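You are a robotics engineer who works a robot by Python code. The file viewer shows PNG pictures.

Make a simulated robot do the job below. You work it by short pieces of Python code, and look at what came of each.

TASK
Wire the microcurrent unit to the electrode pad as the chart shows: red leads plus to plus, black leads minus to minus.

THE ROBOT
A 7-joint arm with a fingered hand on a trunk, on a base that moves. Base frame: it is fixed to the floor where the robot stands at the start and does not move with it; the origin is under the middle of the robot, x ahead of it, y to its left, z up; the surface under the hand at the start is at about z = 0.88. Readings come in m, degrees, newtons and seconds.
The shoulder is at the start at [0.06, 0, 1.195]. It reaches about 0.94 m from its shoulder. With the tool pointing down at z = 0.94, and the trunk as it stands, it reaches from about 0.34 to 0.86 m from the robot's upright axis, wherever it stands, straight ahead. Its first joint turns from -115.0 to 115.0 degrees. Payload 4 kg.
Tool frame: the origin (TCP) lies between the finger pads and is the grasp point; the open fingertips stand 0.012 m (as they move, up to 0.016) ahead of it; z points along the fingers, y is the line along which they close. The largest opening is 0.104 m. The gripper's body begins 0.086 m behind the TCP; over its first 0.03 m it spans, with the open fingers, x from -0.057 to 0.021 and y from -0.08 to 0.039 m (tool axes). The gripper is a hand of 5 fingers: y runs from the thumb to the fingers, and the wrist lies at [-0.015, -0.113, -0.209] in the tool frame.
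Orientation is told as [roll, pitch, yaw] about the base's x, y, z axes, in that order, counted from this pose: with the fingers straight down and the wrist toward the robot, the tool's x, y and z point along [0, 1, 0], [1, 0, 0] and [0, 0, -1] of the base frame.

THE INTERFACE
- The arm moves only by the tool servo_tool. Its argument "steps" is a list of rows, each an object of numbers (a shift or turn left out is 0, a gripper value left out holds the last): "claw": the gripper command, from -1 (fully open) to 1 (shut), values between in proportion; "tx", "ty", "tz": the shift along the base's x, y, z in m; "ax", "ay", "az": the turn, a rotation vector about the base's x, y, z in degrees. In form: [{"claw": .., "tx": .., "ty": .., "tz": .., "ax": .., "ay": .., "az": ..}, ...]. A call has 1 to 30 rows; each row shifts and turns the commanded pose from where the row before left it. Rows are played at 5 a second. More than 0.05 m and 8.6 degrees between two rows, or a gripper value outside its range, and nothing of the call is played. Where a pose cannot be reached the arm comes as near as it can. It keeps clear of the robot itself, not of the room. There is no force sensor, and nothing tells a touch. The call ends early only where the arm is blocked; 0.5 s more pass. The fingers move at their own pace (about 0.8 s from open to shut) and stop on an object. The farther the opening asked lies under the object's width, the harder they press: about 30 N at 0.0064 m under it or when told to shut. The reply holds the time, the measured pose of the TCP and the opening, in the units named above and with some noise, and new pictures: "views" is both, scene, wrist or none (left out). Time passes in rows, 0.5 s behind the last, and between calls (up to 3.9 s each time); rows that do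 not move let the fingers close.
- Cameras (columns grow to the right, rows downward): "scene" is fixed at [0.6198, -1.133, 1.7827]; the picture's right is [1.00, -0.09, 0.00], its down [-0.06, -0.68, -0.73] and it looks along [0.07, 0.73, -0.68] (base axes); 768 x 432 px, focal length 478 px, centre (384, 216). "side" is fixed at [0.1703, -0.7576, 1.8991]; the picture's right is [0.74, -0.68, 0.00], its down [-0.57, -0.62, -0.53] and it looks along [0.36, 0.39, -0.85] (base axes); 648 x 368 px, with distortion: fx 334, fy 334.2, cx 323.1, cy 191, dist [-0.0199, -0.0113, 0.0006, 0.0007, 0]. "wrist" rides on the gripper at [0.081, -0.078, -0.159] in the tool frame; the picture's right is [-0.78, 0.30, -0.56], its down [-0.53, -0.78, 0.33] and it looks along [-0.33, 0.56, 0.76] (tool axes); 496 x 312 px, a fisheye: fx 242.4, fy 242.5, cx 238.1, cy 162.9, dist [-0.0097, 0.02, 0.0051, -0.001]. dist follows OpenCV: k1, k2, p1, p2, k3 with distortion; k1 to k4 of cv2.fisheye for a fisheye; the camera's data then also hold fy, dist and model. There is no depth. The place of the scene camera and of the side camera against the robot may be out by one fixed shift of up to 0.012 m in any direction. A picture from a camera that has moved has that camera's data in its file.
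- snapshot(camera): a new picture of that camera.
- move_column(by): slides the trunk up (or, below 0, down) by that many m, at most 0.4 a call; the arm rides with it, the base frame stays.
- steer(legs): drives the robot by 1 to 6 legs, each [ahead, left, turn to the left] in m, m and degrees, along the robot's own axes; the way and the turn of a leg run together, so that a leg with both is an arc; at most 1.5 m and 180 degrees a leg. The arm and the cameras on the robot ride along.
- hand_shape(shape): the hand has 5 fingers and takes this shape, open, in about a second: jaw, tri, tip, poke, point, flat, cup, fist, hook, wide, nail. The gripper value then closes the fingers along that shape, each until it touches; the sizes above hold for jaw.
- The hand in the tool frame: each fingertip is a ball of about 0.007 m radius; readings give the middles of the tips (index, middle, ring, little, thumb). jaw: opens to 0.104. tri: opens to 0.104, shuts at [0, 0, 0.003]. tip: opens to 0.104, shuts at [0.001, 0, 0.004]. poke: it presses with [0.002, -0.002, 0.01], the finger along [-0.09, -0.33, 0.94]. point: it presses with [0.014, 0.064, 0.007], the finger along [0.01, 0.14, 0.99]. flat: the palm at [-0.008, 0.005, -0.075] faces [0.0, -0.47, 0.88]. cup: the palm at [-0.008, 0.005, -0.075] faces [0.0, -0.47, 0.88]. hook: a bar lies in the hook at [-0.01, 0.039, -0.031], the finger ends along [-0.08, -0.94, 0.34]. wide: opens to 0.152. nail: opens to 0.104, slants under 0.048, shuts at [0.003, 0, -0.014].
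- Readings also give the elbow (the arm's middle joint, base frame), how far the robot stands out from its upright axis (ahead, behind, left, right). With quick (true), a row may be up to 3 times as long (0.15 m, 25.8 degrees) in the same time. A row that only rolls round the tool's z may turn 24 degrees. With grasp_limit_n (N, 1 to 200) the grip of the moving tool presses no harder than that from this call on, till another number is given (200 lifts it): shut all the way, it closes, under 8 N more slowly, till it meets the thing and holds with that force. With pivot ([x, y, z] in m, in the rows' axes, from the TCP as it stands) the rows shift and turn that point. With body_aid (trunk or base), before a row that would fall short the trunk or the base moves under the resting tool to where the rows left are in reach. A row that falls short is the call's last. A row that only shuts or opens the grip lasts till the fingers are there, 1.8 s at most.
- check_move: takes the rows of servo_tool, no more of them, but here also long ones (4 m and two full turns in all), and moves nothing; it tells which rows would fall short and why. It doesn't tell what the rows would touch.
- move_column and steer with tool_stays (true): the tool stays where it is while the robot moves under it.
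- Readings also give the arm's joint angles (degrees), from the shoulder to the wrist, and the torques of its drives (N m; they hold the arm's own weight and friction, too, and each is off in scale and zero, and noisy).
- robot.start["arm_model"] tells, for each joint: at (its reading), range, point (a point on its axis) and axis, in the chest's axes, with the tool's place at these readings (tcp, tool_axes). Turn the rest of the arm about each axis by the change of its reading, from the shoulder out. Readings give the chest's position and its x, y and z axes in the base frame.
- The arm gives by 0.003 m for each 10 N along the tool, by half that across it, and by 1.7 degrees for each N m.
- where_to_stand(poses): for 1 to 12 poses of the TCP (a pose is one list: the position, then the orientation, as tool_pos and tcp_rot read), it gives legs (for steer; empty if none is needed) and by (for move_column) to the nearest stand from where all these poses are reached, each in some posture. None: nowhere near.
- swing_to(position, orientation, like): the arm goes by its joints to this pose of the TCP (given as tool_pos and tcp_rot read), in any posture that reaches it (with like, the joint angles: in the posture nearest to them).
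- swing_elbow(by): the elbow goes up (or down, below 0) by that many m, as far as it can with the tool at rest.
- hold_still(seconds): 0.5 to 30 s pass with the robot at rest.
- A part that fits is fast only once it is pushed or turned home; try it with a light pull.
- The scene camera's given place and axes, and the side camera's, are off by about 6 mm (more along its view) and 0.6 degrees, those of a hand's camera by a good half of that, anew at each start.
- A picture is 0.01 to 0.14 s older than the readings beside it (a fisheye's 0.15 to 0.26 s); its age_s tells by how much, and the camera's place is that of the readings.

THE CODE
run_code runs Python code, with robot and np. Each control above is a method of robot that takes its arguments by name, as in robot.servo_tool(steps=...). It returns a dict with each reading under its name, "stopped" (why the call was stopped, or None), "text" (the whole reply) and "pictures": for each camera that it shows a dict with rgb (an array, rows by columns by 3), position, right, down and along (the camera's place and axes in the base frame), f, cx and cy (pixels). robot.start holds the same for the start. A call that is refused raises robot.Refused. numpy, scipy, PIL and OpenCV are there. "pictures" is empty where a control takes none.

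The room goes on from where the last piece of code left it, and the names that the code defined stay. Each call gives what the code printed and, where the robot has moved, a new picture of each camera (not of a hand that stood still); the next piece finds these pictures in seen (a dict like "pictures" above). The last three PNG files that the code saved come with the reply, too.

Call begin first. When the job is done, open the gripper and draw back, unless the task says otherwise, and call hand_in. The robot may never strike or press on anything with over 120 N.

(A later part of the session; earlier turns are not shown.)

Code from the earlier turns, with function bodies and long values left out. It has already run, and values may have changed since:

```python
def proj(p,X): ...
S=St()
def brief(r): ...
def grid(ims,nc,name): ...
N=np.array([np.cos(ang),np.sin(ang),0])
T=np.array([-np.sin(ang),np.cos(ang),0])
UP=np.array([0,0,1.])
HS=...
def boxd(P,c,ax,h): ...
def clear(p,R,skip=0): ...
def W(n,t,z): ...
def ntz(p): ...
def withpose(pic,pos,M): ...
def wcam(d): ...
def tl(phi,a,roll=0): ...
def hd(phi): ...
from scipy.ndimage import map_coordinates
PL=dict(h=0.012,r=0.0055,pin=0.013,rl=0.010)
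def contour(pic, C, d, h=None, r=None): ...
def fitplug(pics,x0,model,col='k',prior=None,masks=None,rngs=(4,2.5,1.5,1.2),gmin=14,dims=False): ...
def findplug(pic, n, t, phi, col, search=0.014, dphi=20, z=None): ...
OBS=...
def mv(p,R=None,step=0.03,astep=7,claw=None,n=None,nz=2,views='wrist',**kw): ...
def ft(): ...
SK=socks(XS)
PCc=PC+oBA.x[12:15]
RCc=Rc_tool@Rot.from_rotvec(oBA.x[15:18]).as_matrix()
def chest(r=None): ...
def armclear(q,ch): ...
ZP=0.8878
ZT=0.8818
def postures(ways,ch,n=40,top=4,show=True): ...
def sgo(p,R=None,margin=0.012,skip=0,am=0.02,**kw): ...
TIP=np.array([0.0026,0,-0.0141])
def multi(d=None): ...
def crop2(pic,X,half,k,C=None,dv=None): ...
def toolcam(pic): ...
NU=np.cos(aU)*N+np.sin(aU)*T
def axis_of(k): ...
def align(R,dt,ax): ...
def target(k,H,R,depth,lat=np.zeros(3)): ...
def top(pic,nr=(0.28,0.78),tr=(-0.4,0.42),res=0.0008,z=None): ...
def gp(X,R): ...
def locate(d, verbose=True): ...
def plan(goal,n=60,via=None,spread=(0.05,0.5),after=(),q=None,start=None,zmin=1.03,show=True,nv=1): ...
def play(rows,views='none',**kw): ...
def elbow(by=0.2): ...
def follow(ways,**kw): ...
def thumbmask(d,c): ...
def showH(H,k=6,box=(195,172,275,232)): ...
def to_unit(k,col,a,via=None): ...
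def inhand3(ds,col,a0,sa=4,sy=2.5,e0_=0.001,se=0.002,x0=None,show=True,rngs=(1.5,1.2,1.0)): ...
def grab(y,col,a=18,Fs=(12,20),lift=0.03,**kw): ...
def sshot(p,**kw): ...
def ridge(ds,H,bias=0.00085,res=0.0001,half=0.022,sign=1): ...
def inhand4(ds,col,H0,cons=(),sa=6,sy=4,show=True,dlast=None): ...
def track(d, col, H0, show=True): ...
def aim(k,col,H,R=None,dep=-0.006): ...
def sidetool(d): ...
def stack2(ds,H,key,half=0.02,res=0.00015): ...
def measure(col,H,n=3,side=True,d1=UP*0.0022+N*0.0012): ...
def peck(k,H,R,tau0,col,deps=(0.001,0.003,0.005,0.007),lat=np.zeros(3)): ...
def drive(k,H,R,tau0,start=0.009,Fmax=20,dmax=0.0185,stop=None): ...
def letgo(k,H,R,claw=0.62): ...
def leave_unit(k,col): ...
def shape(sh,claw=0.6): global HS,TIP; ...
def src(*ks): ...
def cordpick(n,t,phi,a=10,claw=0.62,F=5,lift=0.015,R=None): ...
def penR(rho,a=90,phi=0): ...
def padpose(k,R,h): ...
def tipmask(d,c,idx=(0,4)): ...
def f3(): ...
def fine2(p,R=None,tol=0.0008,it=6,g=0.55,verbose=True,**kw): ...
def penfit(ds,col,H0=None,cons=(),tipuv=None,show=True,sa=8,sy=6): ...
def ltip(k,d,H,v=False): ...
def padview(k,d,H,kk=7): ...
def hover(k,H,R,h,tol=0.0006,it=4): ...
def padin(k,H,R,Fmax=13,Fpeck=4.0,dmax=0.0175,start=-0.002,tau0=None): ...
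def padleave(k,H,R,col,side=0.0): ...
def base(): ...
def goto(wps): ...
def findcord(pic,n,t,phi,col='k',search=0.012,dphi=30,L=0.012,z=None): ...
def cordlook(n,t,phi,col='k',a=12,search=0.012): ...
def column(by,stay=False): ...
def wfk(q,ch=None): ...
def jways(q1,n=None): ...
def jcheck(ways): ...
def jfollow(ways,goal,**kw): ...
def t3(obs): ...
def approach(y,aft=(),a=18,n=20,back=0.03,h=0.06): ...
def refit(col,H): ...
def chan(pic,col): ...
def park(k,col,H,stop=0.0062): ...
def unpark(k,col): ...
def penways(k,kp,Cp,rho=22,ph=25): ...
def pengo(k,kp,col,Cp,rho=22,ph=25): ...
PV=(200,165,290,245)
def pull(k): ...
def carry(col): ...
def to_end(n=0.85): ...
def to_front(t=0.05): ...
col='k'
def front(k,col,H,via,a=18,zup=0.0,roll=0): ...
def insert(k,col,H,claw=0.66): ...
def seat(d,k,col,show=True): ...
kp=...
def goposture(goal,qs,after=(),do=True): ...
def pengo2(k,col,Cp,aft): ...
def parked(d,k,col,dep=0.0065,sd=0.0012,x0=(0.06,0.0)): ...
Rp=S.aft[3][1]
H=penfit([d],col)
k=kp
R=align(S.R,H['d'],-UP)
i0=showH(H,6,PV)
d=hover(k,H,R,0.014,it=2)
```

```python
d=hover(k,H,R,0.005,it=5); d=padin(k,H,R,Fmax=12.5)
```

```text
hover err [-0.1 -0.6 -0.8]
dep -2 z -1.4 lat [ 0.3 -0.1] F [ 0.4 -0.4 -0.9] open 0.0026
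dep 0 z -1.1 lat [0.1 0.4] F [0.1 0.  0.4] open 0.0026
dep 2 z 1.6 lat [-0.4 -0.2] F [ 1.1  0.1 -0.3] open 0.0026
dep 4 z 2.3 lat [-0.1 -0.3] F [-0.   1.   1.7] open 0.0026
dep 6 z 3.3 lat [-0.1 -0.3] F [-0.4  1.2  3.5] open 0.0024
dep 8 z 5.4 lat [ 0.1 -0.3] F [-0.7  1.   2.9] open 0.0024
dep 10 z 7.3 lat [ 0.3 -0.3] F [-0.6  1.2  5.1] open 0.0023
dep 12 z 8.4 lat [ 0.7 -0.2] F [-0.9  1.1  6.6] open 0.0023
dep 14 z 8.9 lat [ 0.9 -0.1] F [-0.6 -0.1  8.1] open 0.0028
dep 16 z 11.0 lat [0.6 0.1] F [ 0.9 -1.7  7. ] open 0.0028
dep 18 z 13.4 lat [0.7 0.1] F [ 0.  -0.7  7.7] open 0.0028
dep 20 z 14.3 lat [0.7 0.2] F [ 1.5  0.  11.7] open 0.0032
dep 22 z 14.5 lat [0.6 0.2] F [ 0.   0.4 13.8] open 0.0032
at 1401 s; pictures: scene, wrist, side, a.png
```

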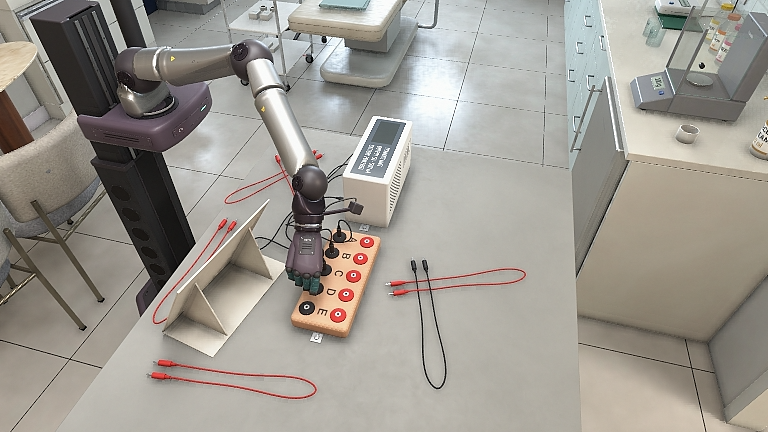

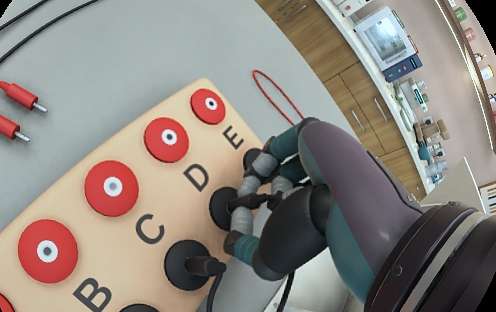

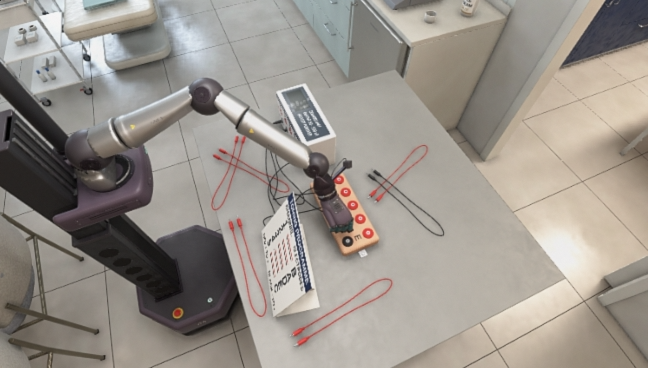

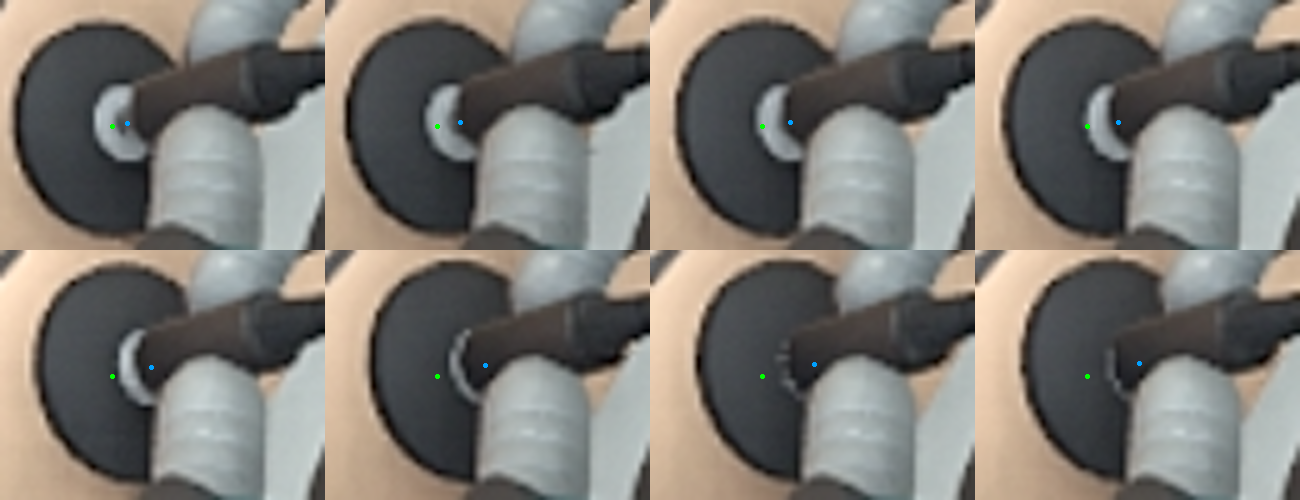

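```python
d=padleave(k,H,R,col); i0=crop2(wcam(d),SK[k]+UP*0.015,60,4)
sgo(S.p+UP*0.1+T*0.1); HOME=(W(0.40,0.14,1.19),tl(55,15)); ways=plan(HOME,n=8,zmin=1.15,show=False); follow(ways); d=mv(S.p); i1=top(wcam(d),(0.28,0.76),(-0.3,0.4),0.001)
def to_end(n=0.85,t=0.71):
    t0=base()[1]; goto([(-0.08,t0,0),(-0.08,0.82,-90)]); goto([(n,0.82,-90)]); goto([(n,t,-90)])
to_end(0.92,0.70); d=mv(S.p); brief(S.last); grid([i0,i1],2,'a.png')
for ph,a in ((-70,25),(-70,18),(-50,22)):
    print(ph,a); postures([gp(W(0.888,-0.128,ZP),tl(ph,a)),gp(W(0.888,-0.128,ZP+0.05),tl(ph,a))],chest(),n=6,top=1)
```

```text
t 1411.9 pos [0.4261 0.0004 1.1885] rot [14.8, -0.1, -54.2] open 0.0243 q [-96.2, 58.3, -124.9, 130.4, 65.5, 57.7, -10.9] stop None
steer None [ -0.083   0.828 -92.4  ]
steer None [  0.899   0.826 -89.7  ]
steer None [  0.922   0.697 -89.6  ]
t 1431.6 pos [ 1.     -0.0461  1.1882] rot [14.9, -0.1, -144.1] open 0.0243 q [-96.0, 58.0, -124.8, 130.3, 65.6, 57.5, -11.2] stop None
-70 25
  44 [  0.  80.   9.  44. 113. -38. -53.] [  1.  74.  11.  48. 114. -41. -56.] margin 42 clear 0.153 err 0.0000 elbow 0.06
-70 18
  44 [  0.  83.  13.  36. -61.  47. 113.] [  1.  77.  14.  40. -60.  49. 111.] margin 34 clear 0.164 err 0.0000 elbow 0.04
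-50 22
  45 [-10.  79. -25.  49.   3.  16.  68.] [-10.  73. -24.  53.   2.  19.  66.] margin 47 clear 0.122 err 0.0000 elbow 0.06
at 1432 s; pictures: scene, wrist, side, a.png
```

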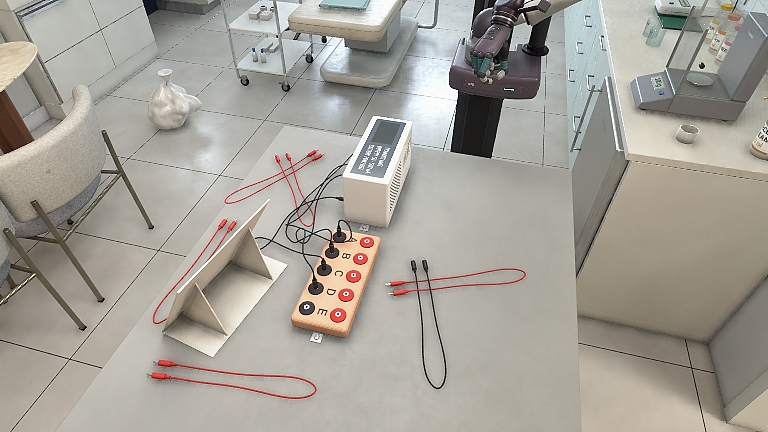

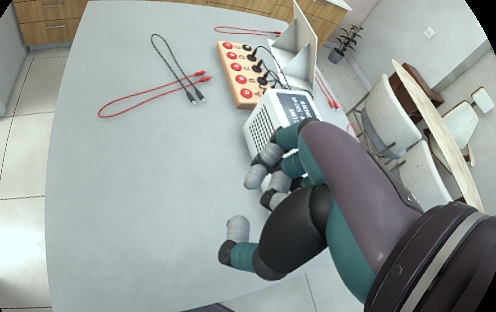

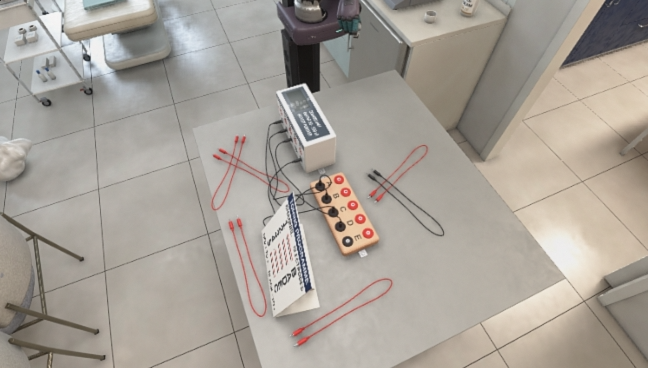

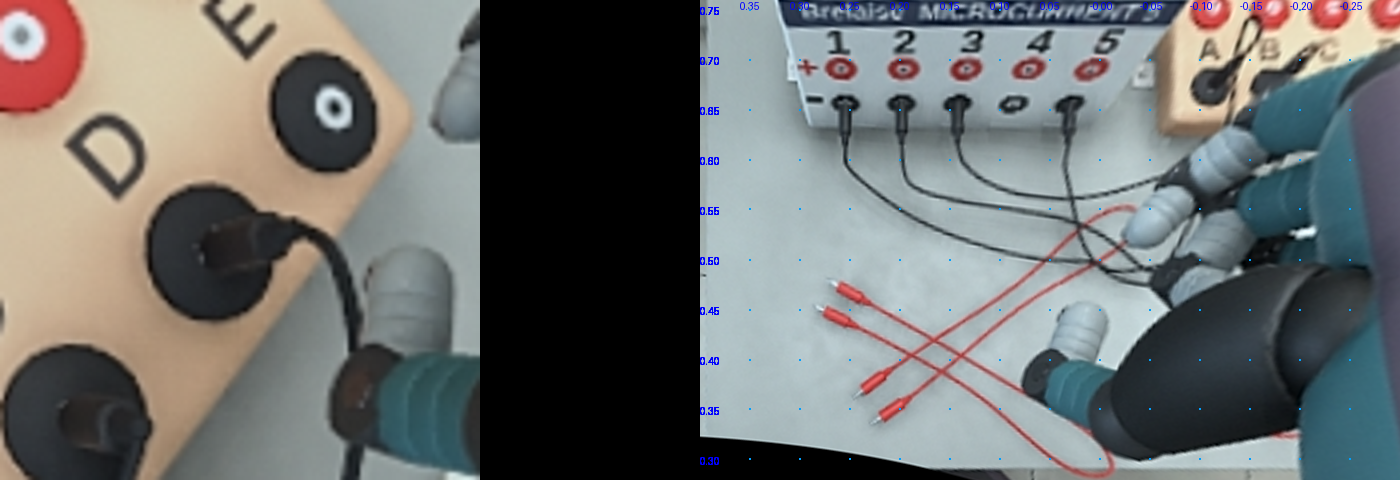

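```python
elbow(0.2)
y,sc=cordlook(0.888,-0.127,-68,a=22,search=0.008)
S.im0.save('a.png'); print(ntz(S.p))
```

```text
elbow [1.3397, 0.2727, 1.4247] [-103.8, 48.8, -124.2, 130.4, 56.3, 47.7, -4.4] None
t 1438.2 pos [ 0.7964 -0.3821  0.9263] rot [21.9, -0.1, -177.2] open 0.0243 q [-31.5, 91.2, -75.5, 59.5, 67.5, 36.5, 57.7] stop None
cord [  0.8869  -0.1275 -65.    ] 61
[ 0.876  -0.0972  0.9238]
at 1439 s; pictures: scene, wrist, side, a.png
```

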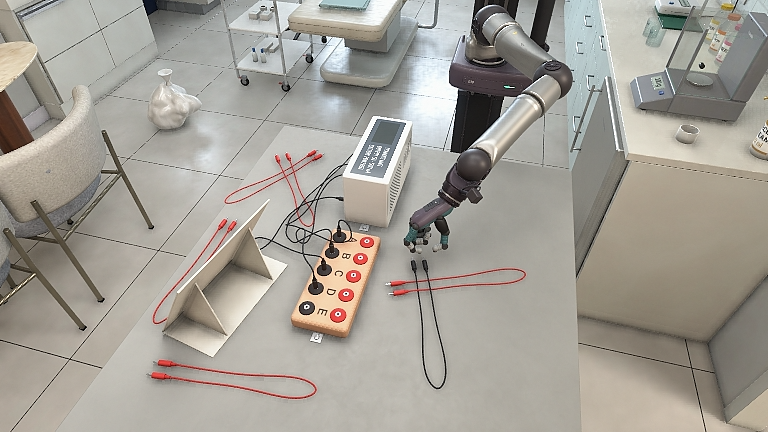

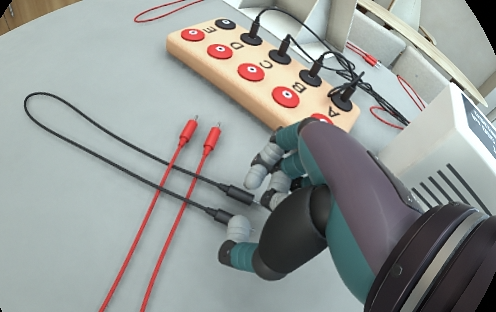

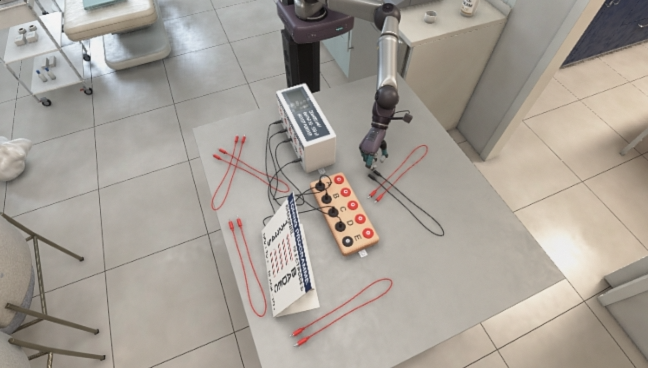

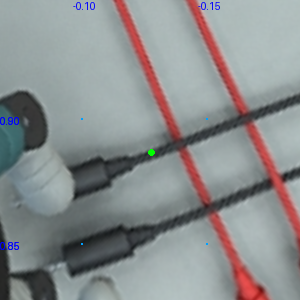

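```python
elbow(0.1); d=cordpick(0.8852,-0.1242,-67,20,claw=0.66,lift=0.025)
```

```text
elbow [1.1444, -0.0462, 1.2125] [-30.5, 91.4, -71.9, 58.5, 63.7, 33.7, 59.9] None
down z/F 2.7/1.4 2.7/2.7 err [-0.7 -1.8  2.7]
open 0.0002 idx [0.0044, 0.0003, -0.0142] thb [0.0027, -0.012, -0.0152]
open 0.0002 idx [0.0044, 0.0003, -0.0142] thb [0.0027, -0.012, -0.0152]
at 1450 s; pictures: scene, wrist, side, a.png
```

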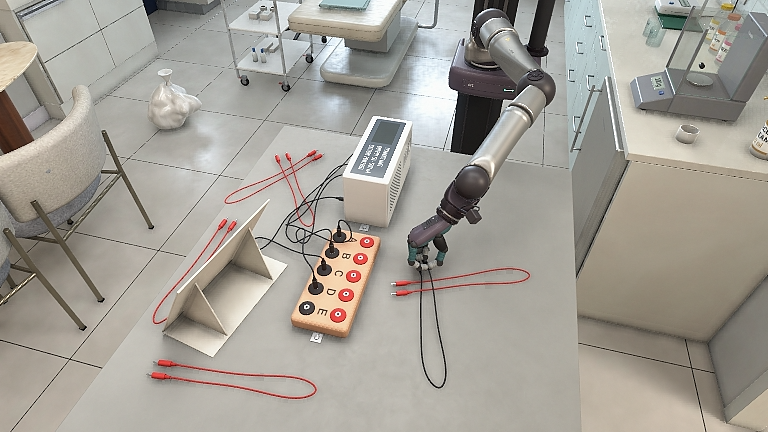

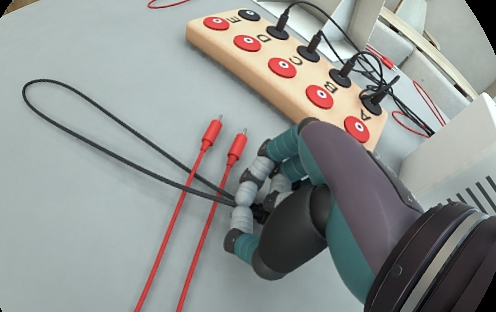

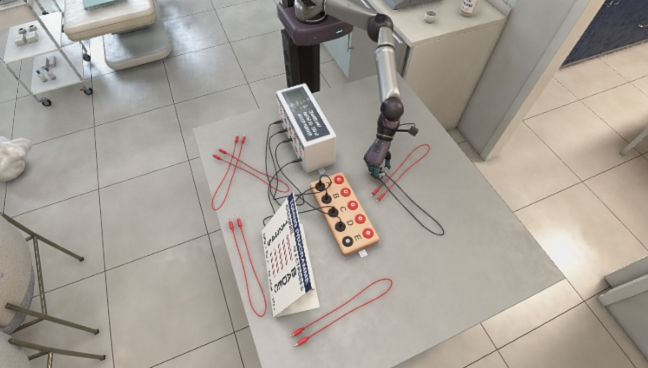

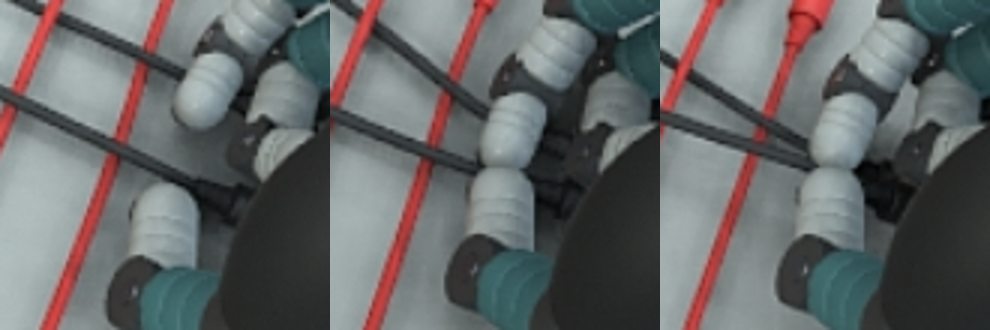

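```python
R=S.R; sgo(*gp(W(0.89,-0.10,1.0),R),margin=0.004,step=0.015); sgo(*gp(W(0.91,0.05,1.05),R),step=0.02); d=mv(S.p,nz=0); multi(); i0=crop2(d['scene'],W(0.92,-0.1,0.92),90,3)
sgo(*gp(W(0.93,0.20,1.0),tl(-60,18)),step=0.02); sgo(*gp(W(0.93,0.29,0.905),tl(-60,18)),step=0.015,margin=0.004); d=mv(S.p); multi(); brief(S.last)
grid([i0,top(wcam(d),(0.76,1.16),(-0.25,0.36),0.00074)],2,'a.png')
```

```text
t 1461.1 pos [ 0.9783 -0.0353  0.894 ] rot [17.8, 0.1, -169.2] open 0.0002 q [-34.6, 47.3, -16.2, 137.4, 47.8, -32.7, 44.5] stop None
at 1461 s; pictures: scene, wrist, side, a.png
```

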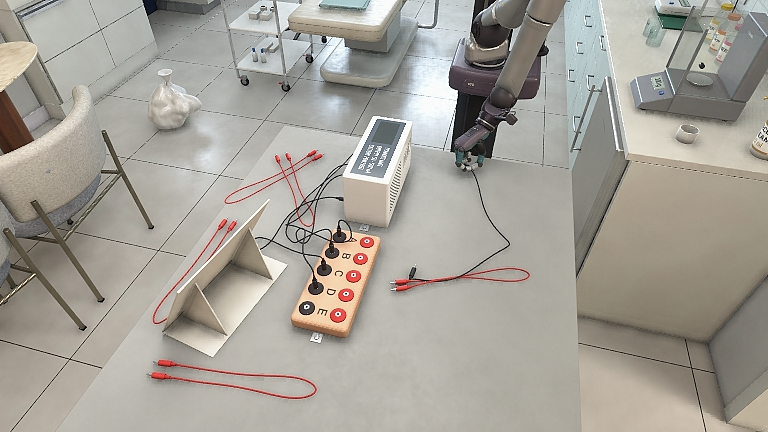

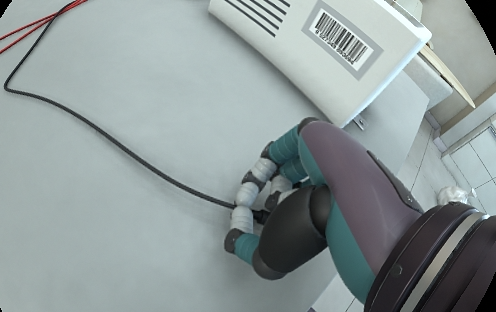

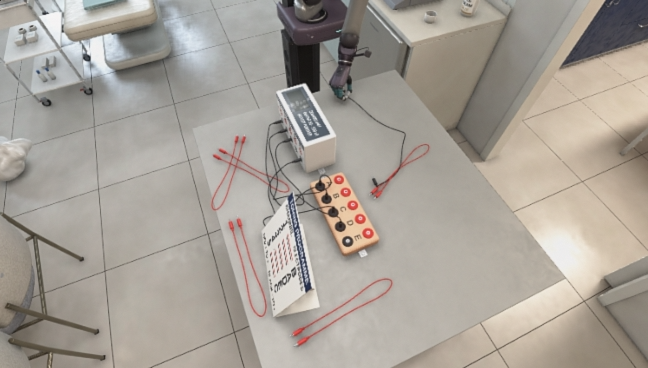

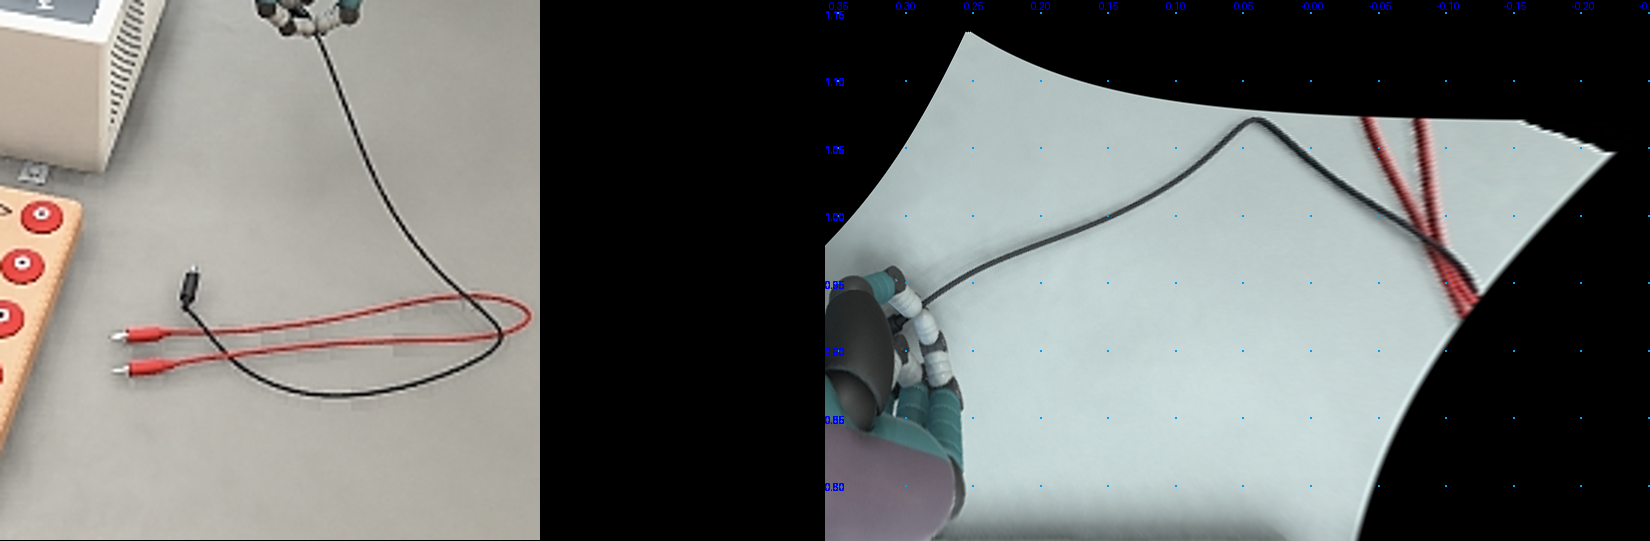

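```python
play([dict(claw=0.58)],grasp_limit_n=200); mv(S.p+UP*0.06,nz=0,views='none')
y,sc=cordlook(1.04,0.072,-42,a=18,search=0.015)
if sc>40:
    d=cordpick(y[0],y[1],y[2],18); grid([S.im0]+S.ims,4,'a.png'); R=S.R
    sgo(*gp(W(1.0,0.06,1.0),R),step=0.025,margin=0.004); sgo(*gp(W(0.94,0.04,1.08),R),step=0.025); column(0.2); sgo(*gp(W(0.94,0.17,1.33),tl(-35,22)),step=0.025); d=mv(S.p); brief(S.last); print(ft())
else: S.im0.save('a.png')
```

```text
t 1468.1 pos [ 0.9897 -0.2457  0.9254] rot [17.7, 0.1, -151.5] open 0.0227 q [-36.7, 50.8, -26.6, 105.4, 65.3, -7.8, 6.2] stop None
cord [  1.0407   0.0727 -45.    ] 102
down z/F 3.3/0.2 1.5/0.4 1.2/0.5 -0.5/2.5 err [-0.3  1.1 -0.5]
open 0.0000 idx [0.0043, 0.0034, -0.0127] thb [0.0037, -0.0092, -0.0146]
open 0.0000 idx [0.0043, 0.0034, -0.0127] thb [0.0037, -0.0092, -0.0146]
column [1.0982, 0.3507, 1.3914] [0.4 1.6 0. ]
t 1489.4 pos [ 0.9452 -0.1496  1.3157] rot [21.8, 0.1, -144.2] open 0.0 q [-60.8, 20.7, -67.6, 122.3, 62.0, 13.5, -12.0] stop None
open 0.0000 idx [0.0043, 0.0034, -0.0127] thb [0.0037, -0.0092, -0.0146]
at 1489 s; pictures: scene, wrist, side, a.png
```

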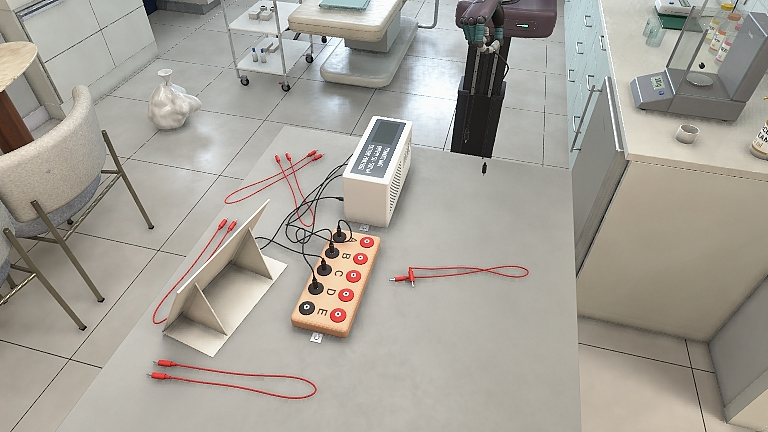

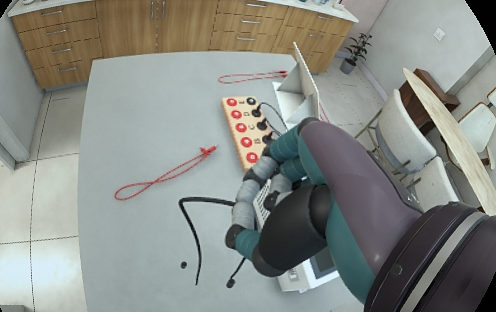

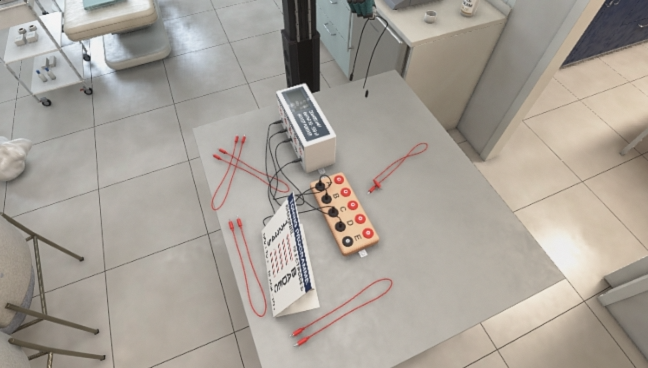

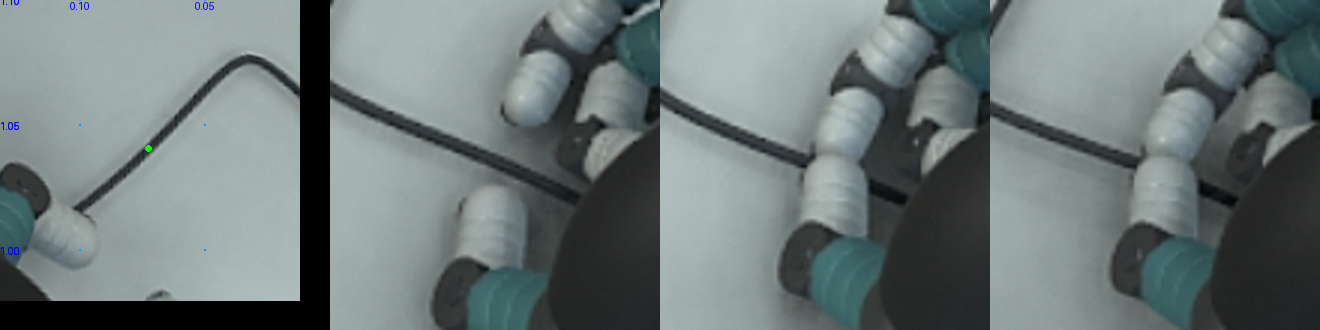

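```python
to_front(0.10); print(ft(),ntz(S.p))
R=tl(25,22); sgo(*gp(W(0.53,0.33,1.285),R),step=0.02,astep=5); robot.hold_still(seconds=3); d=mv(S.p); multi(); brief(S.last)
X=W(0.53,0.33,0.97); grid([crop2(d['scene'],X,50,5),crop2(d['side'],X,50,5)],2,'a.png'); print(proj(d['scene'],X),proj(d['side'],X))
```

```text
steer None [-0.094  0.932  3.9  ]
steer None [-0.086  0.135 -0.4  ]
steer None [-0.005  0.097  0.1  ]
open 0.0000 idx [0.0043, 0.0034, -0.0127] thb [0.0037, -0.0092, -0.0146] [0.522  0.1202 1.3158]
t 1519.3 pos [0.6127 0.1376 1.2724] rot [21.8, -0.2, -84.2] open 0.0 q [-90.7, 76.5, -89.9, 98.6, 51.1, 53.0, 73.8] stop None
[[343.3301 123.428 ]] [[248.9826 106.1305]]
at 1519 s; pictures: scene, wrist, side, a.png
```

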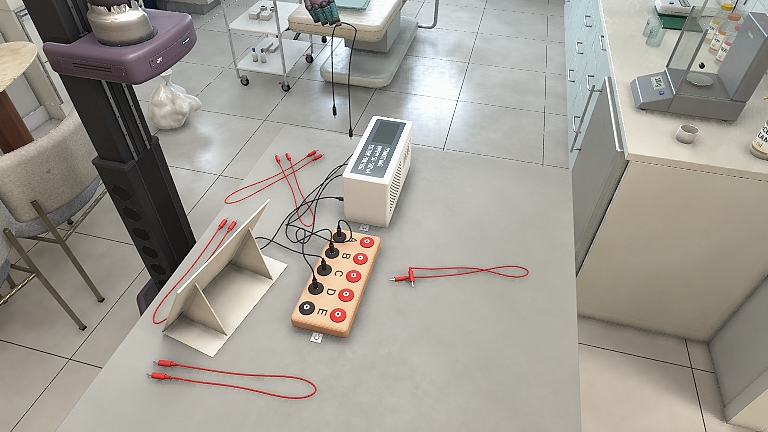

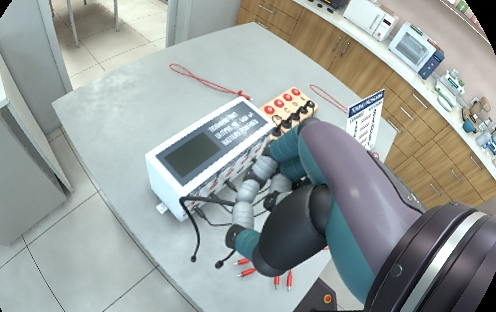

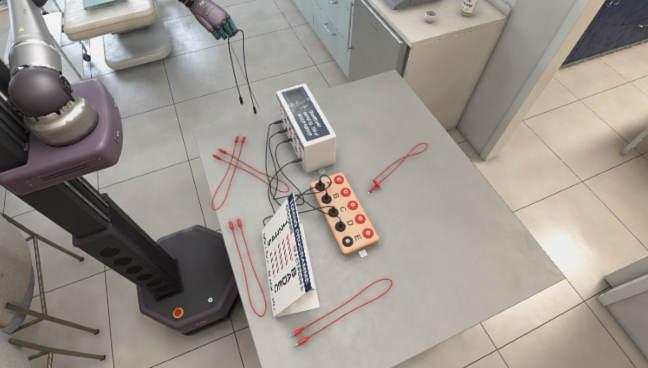

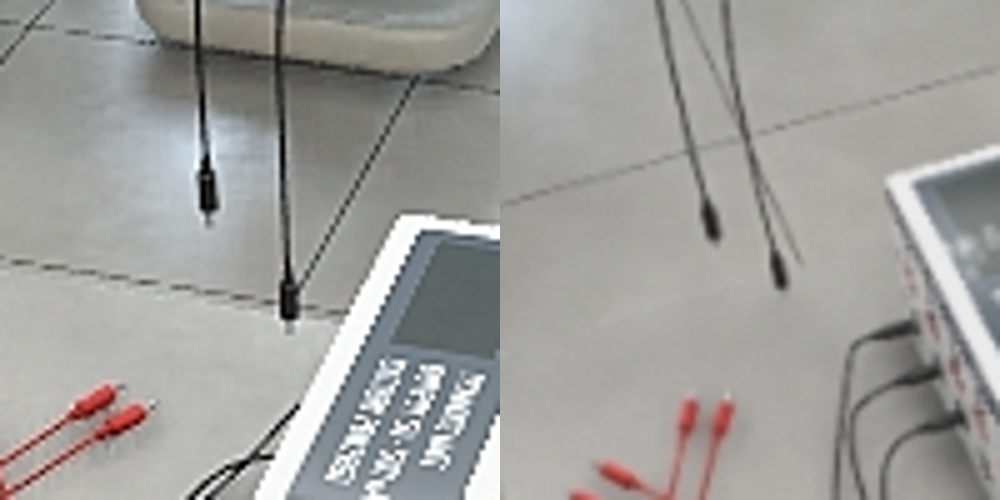

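```python
a2=t3([(d['scene'],(293+289/5-0.5,73+300/5-0.5)),(d['side'],(199+279/5-0.5,56+272/5-0.5))]); offL=W(*a2[0])-(S.p+S.R@TIP); print(a2,ntz(offL))
elbow(0.15)
P0=W(0.575,0.372,ZT+0.027)-offL; dv=hd(90); sgo(*gp(P0+dv*0.005+UP*0.022,R),step=0.01); robot.hold_still(seconds=3)
for X in [P0+dv*0.006+UP*0.008,P0-dv*0.04-UP*0.03,P0-dv*0.10-UP*0.085,P0-dv*0.19-UP*0.17-N*0.02]: sgo(*gp(X,R),step=0.012,astep=5)
R=tl(40,18); sgo(*gp(W(0.49,0.09,1.0),R),step=0.015); column(-0.2,stay=True); sgo(*gp(W(0.44,0.035,0.905),R),step=0.012,margin=0.005); d=mv(S.p); multi(); brief(S.last)
top(d['side'],(0.3,0.68),(0.0,0.42),0.0007).save('a.png')
```

```text
(array([0.548, 0.342, 0.932]), [np.float64(0.2), np.float64(0.1)]) [ 0.018  0.012 -0.353]
elbow [0.2034, 0.31, 1.6219] [-82.5, 48.7, -60.6, 98.5, 0.2, 40.0, 109.8] None
column [0.0315, 0.0969, 1.1935] [-0.  -0.1  0.6]
t 1542.3 pos [ 0.4272 -0.1125  0.893 ] rot [18.0, 0.2, -69.4] open 0.0 q [-39.9, 63.1, -46.7, 134.1, -15.6, -38.0, 95.9] stop None
at 1543 s; pictures: scene, wrist, side, a.png
```

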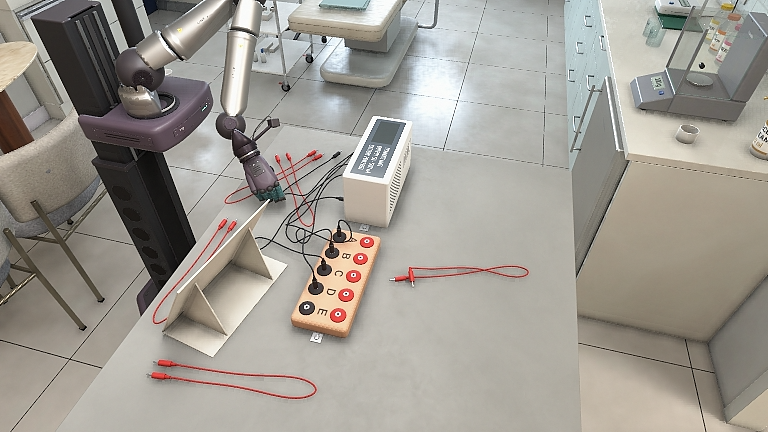

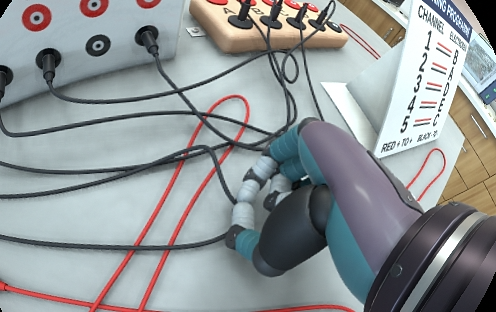

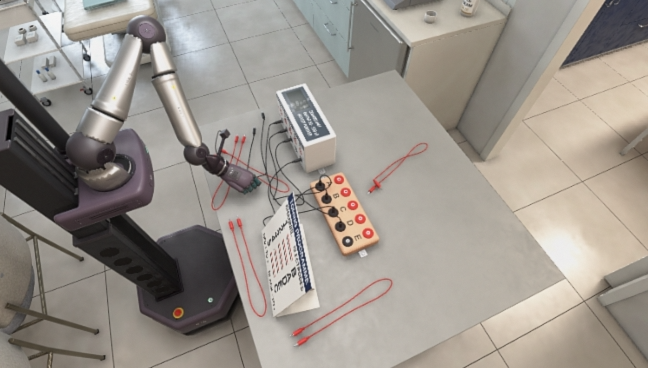

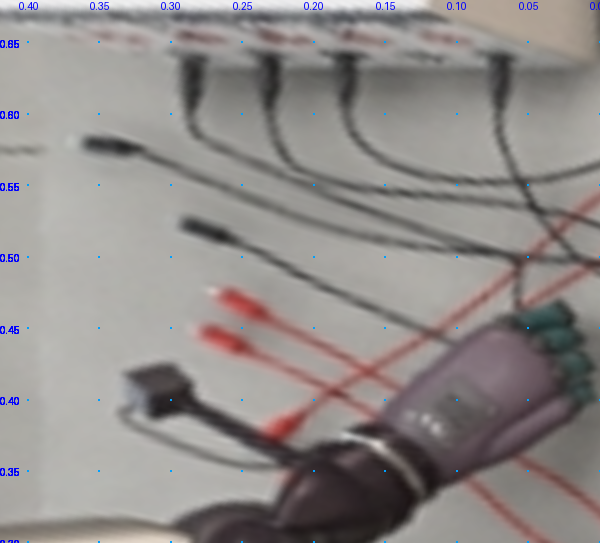

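```python
play([dict(claw=0.58)],grasp_limit_n=200); mv(S.p+UP*0.06,nz=0,views='none')
k='4-'; col='k'; y=np.array([0.577,0.349,83.0])
aft=[gp(W(0.53,0.28,0.99),tl(60,18)),gp(W(0.52,0.13,1.0),tl(10,18)),gp(SK[k]-N*0.062,tl(0,18)),gp(SK[k]-N*0.015,tl(0,18))]
approach(y,aft,back=0.04,h=0.07); d,H=grab(y,col,search=0.018,dphi=20); S.off=np.zeros(3); H=front(k,col,H,aft[:2],zup=0.035,roll=2)
```

```text
{'table': 0.003, 'unit': 0.029, 'pad': 0.329, 'chart': 0.406, 'chartback': 0.443}
  40 [-41.  66. -42.  88.  -6.  32. 122.] margin 18 clear 0.064 err 0.0001 elbow 0.14 L 2.0
  39 [-42.  67. -44.  88.  -1.  32. 119.] margin 18 clear 0.064 err 0.0001 elbow 0.14 L 2.0
  39 [-41.  66. -43.  88.  -4.  32. 121.] margin 17 clear 0.064 err 0.0001 elbow 0.14 L 2.0
t 1553.6 pos [0.6409 0.1052 0.945 ] rot [17.8, 0.1, -26.5] open 0.0217 q [-45.9, 49.3, -32.3, 106.3, -47.3, -17.6, 96.2] stop None
plug [ 0.567   0.3467 83.3043] 0.83 36 0.29
down z/F 3.4/0.2 0.4/0.3 0.1/1.7 err [0.4 0.1 0.1]
open 0.0086 idx [0.0033, 0.01, -0.0142] thb [0.0032, -0.0126, -0.0161] z -0.1
open 0.0058 idx [0.0037, 0.0095, -0.0129] thb [0.0031, -0.0122, -0.0162]
inhand s -1.6 y -0.5 e 2.9 a 17.7 yaw 6.0 n 26 rms 0.16 tip [26.4  0.7 -4.2] open 0.0058
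  track dC [ 0.7 -0.2  0.5] da -0.8 dyaw 0.1 n 26 rms 0.29 dtip [ 0.8 -0.2  0.2]
  track dC [-0. -0. -0.] da -0.4 dyaw 0.1 n 26 rms 0.27 dtip [ 0.1  0.  -0.2]
  ridge [(np.float64(0.8), 87), (np.float64(1.0), 126)]
fused C [  1.6  -2.3 -11.9] e 3.4 a 14.0 yaw 5.3 sc 1.005 n 26 rms 0.25 tip [27.5  0.1 -5.5] [ 0.4  0.9 -0.6  1.3  0.8  0.1  0.2]
  ridge [(np.float64(-0.0), 118), (np.float64(-0.1), 117)]
fused C [  1.5  -2.3 -11.8] e 3.4 a 13.6 yaw 5.2 sc 1.005 n 27 rms 0.31 tip [27.4  0.2 -5.5] [ 0.5  1.  -0.1  1.3  0.7 -0.   0.3]
open 5.8 idx [  4.3   7.2 -14.2] mid [ -8.2  -1.9 -59. ] thb [  4.6 -12.9 -15. ]
t 1573.5 pos [ 0.5506 -0.0916  0.9481] rot [18.1, 1.8, -103.2] open 0.0058 q [-48.5, 54.4, -45.9, 107.4, -7.1, 21.2, 116.8] stop None
at 1574 s; pictures: scene, wrist, side, a.png, b.png
```

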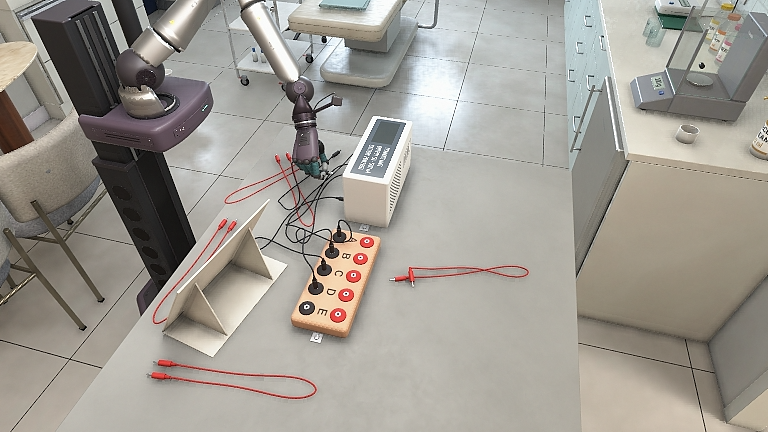

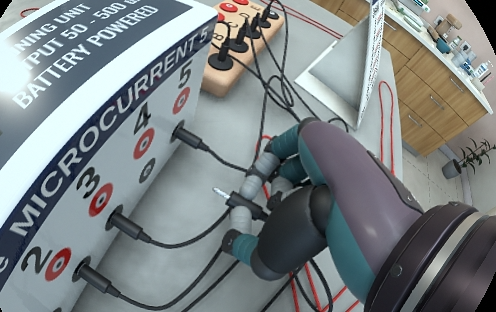

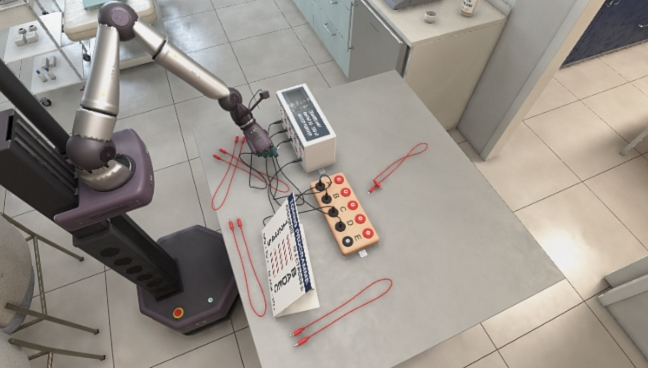

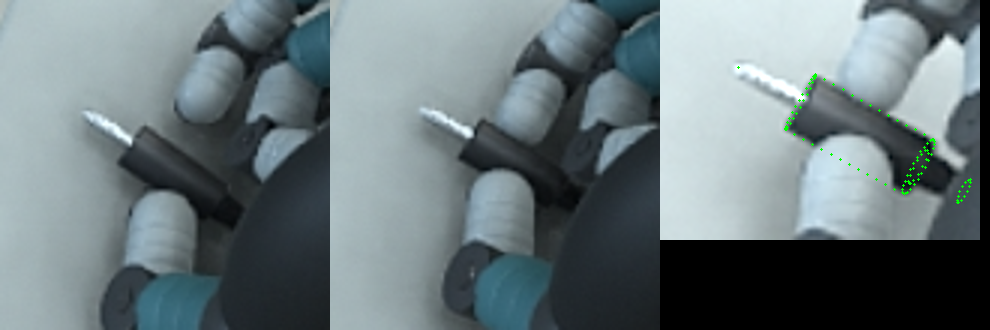

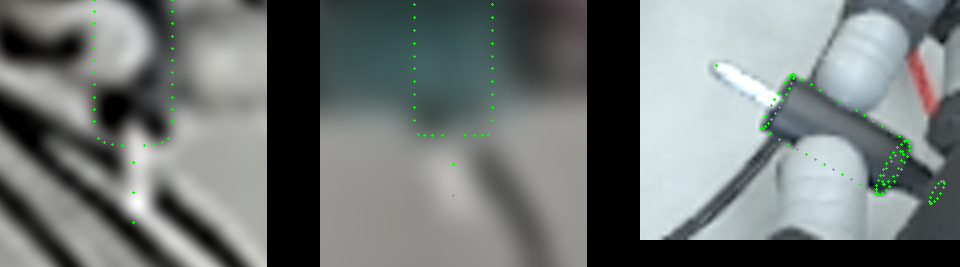

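```python
R=align(S.R,H['d'],NU); G=target(k,H,R,0.0142); P=G+HS[:,:3]@R.T; print((1e3*(boxd(P,*OBS['unit'])-HS[:,3])).round(0))
insert(k,col,H,claw=0.7)
```

```text
[ 4.  7. -1. -2.  0.  5.  8.  9.  7. 15. 17. 36. 55. 62. 13. 22. 39. 62. 27. 28.]
  clear {'table': 0.041, 'unit': 0.0, 'pad': 0.101, 'chart': 0.235, 'chartback': 0.272}
  track dC [-0.3  0.  -0.2] da 0.8 dyaw -0.9 n 26 rms 0.38 dtip [-0.3 -0.4  0.2]
aim [-3.4 -0.9  1. ]
[ 0.5 -0.4  1.4]/-0.1 [2.7 0.3 0.6]/1.4 [ 4.6 -1.2  1. ]/3.7 [ 5.5 -0.5  0.9]/2.8 [6.7 0.4 0.2]/2.0 open 4.8 idx [  4.1   8.9 -13.1] mid [ -8.2  -1.9 -59. ] thb [  2.3 -11.6 -14.9]
drive 7.8/4.1 9.2/5.4 10.4/7.5 11.4/9.8 14.2/7.6 14.8/9.7(lat 3) 17.0/14.2(lat 3) 17.6/14.7 open 0.0047
seat 4- [-1.6  0.2 -0.1] 30 0.15
at 1592 s; pictures: scene, wrist, side, b.png, a.png
```

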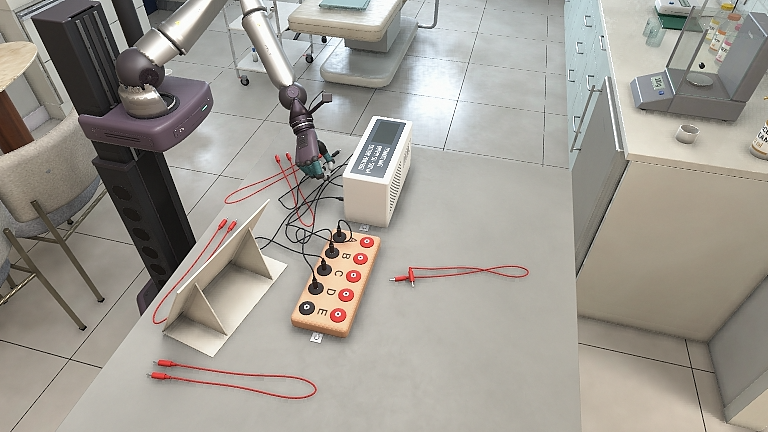

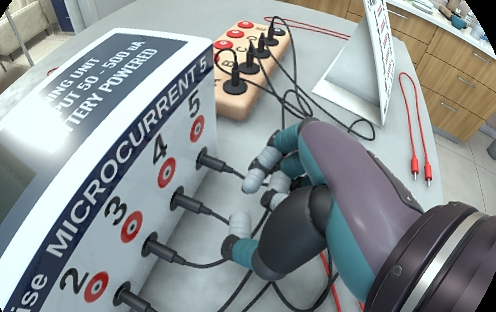

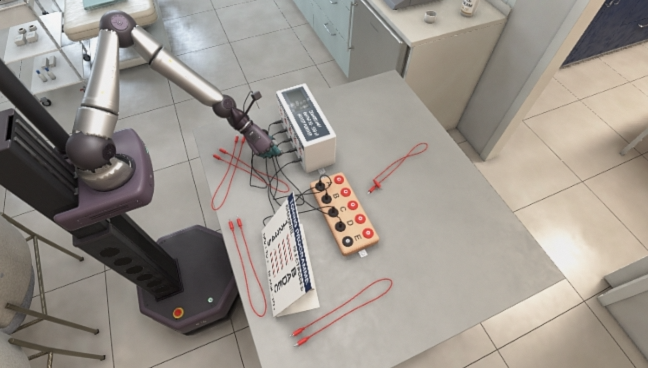

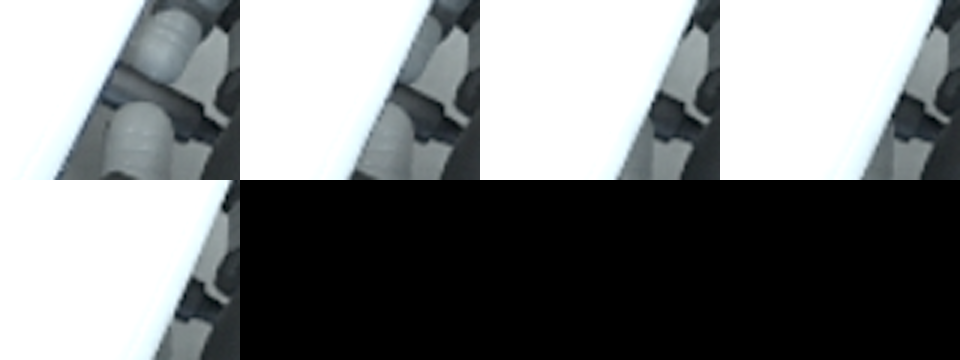

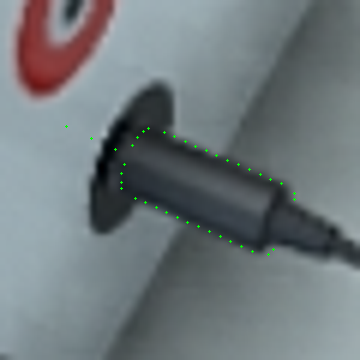

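```python
for kk in ('3-','4-','5-'): seat(S.d,kk,'v')
k='5+'; y=np.array([0.515,0.278,68.0]); sgo(S.p+UP*0.04-N*0.02,margin=0.003)
aft=[gp(W(0.51,0.22,0.99),tl(55,18)),gp(W(0.52,0.10,1.02),tl(10,18)),gp(SK[k]-N*0.062,tl(0,18)),gp(SK[k]-N*0.015,tl(0,18))]
approach(y,aft,back=0.05,h=0.07); d=mv(S.p); top(wcam(d),(0.42,0.66),(0.12,0.38),0.0005).save('a.png')
y,sc,nn,e=findplug(wcam(d),*y,'k',search=0.02,dphi=30); print(y,sc,nn,e)
```

```text
seat 3- [-0.2 -0.1  1.3] 32 0.24
seat 4- [-1.6  0.2 -0.1] 30 0.15
seat 5- [-0.7 -0.3  0.4] 35 0.28
{'table': 0.003, 'unit': 0.068, 'pad': 0.282, 'chart': 0.359, 'chartback': 0.402}
  48 [-35.  58. -41.  91. -12.  31. 119.] margin 27 clear 0.095 err 0.0000 elbow 0.18 L 1.8
  47 [-35.  59. -41.  91. -11.  31. 118.] margin 25 clear 0.095 err 0.0000 elbow 0.18 L 1.9
  47 [-35.  58. -41.  91. -12.  31. 119.] margin 28 clear 0.095 err 0.0000 elbow 0.18 L 1.9
t 1595.5 pos [0.5451 0.0563 0.9447] rot [17.9, -0.1, -41.3] open 0.0156 q [-63.6, 52.9, -52.1, 125.0, -35.8, -26.1, 104.9] stop None
[ 0.5137  0.2822 69.5203] 0.89 36 0.2
at 1596 s; pictures: scene, wrist, side, a.png
```

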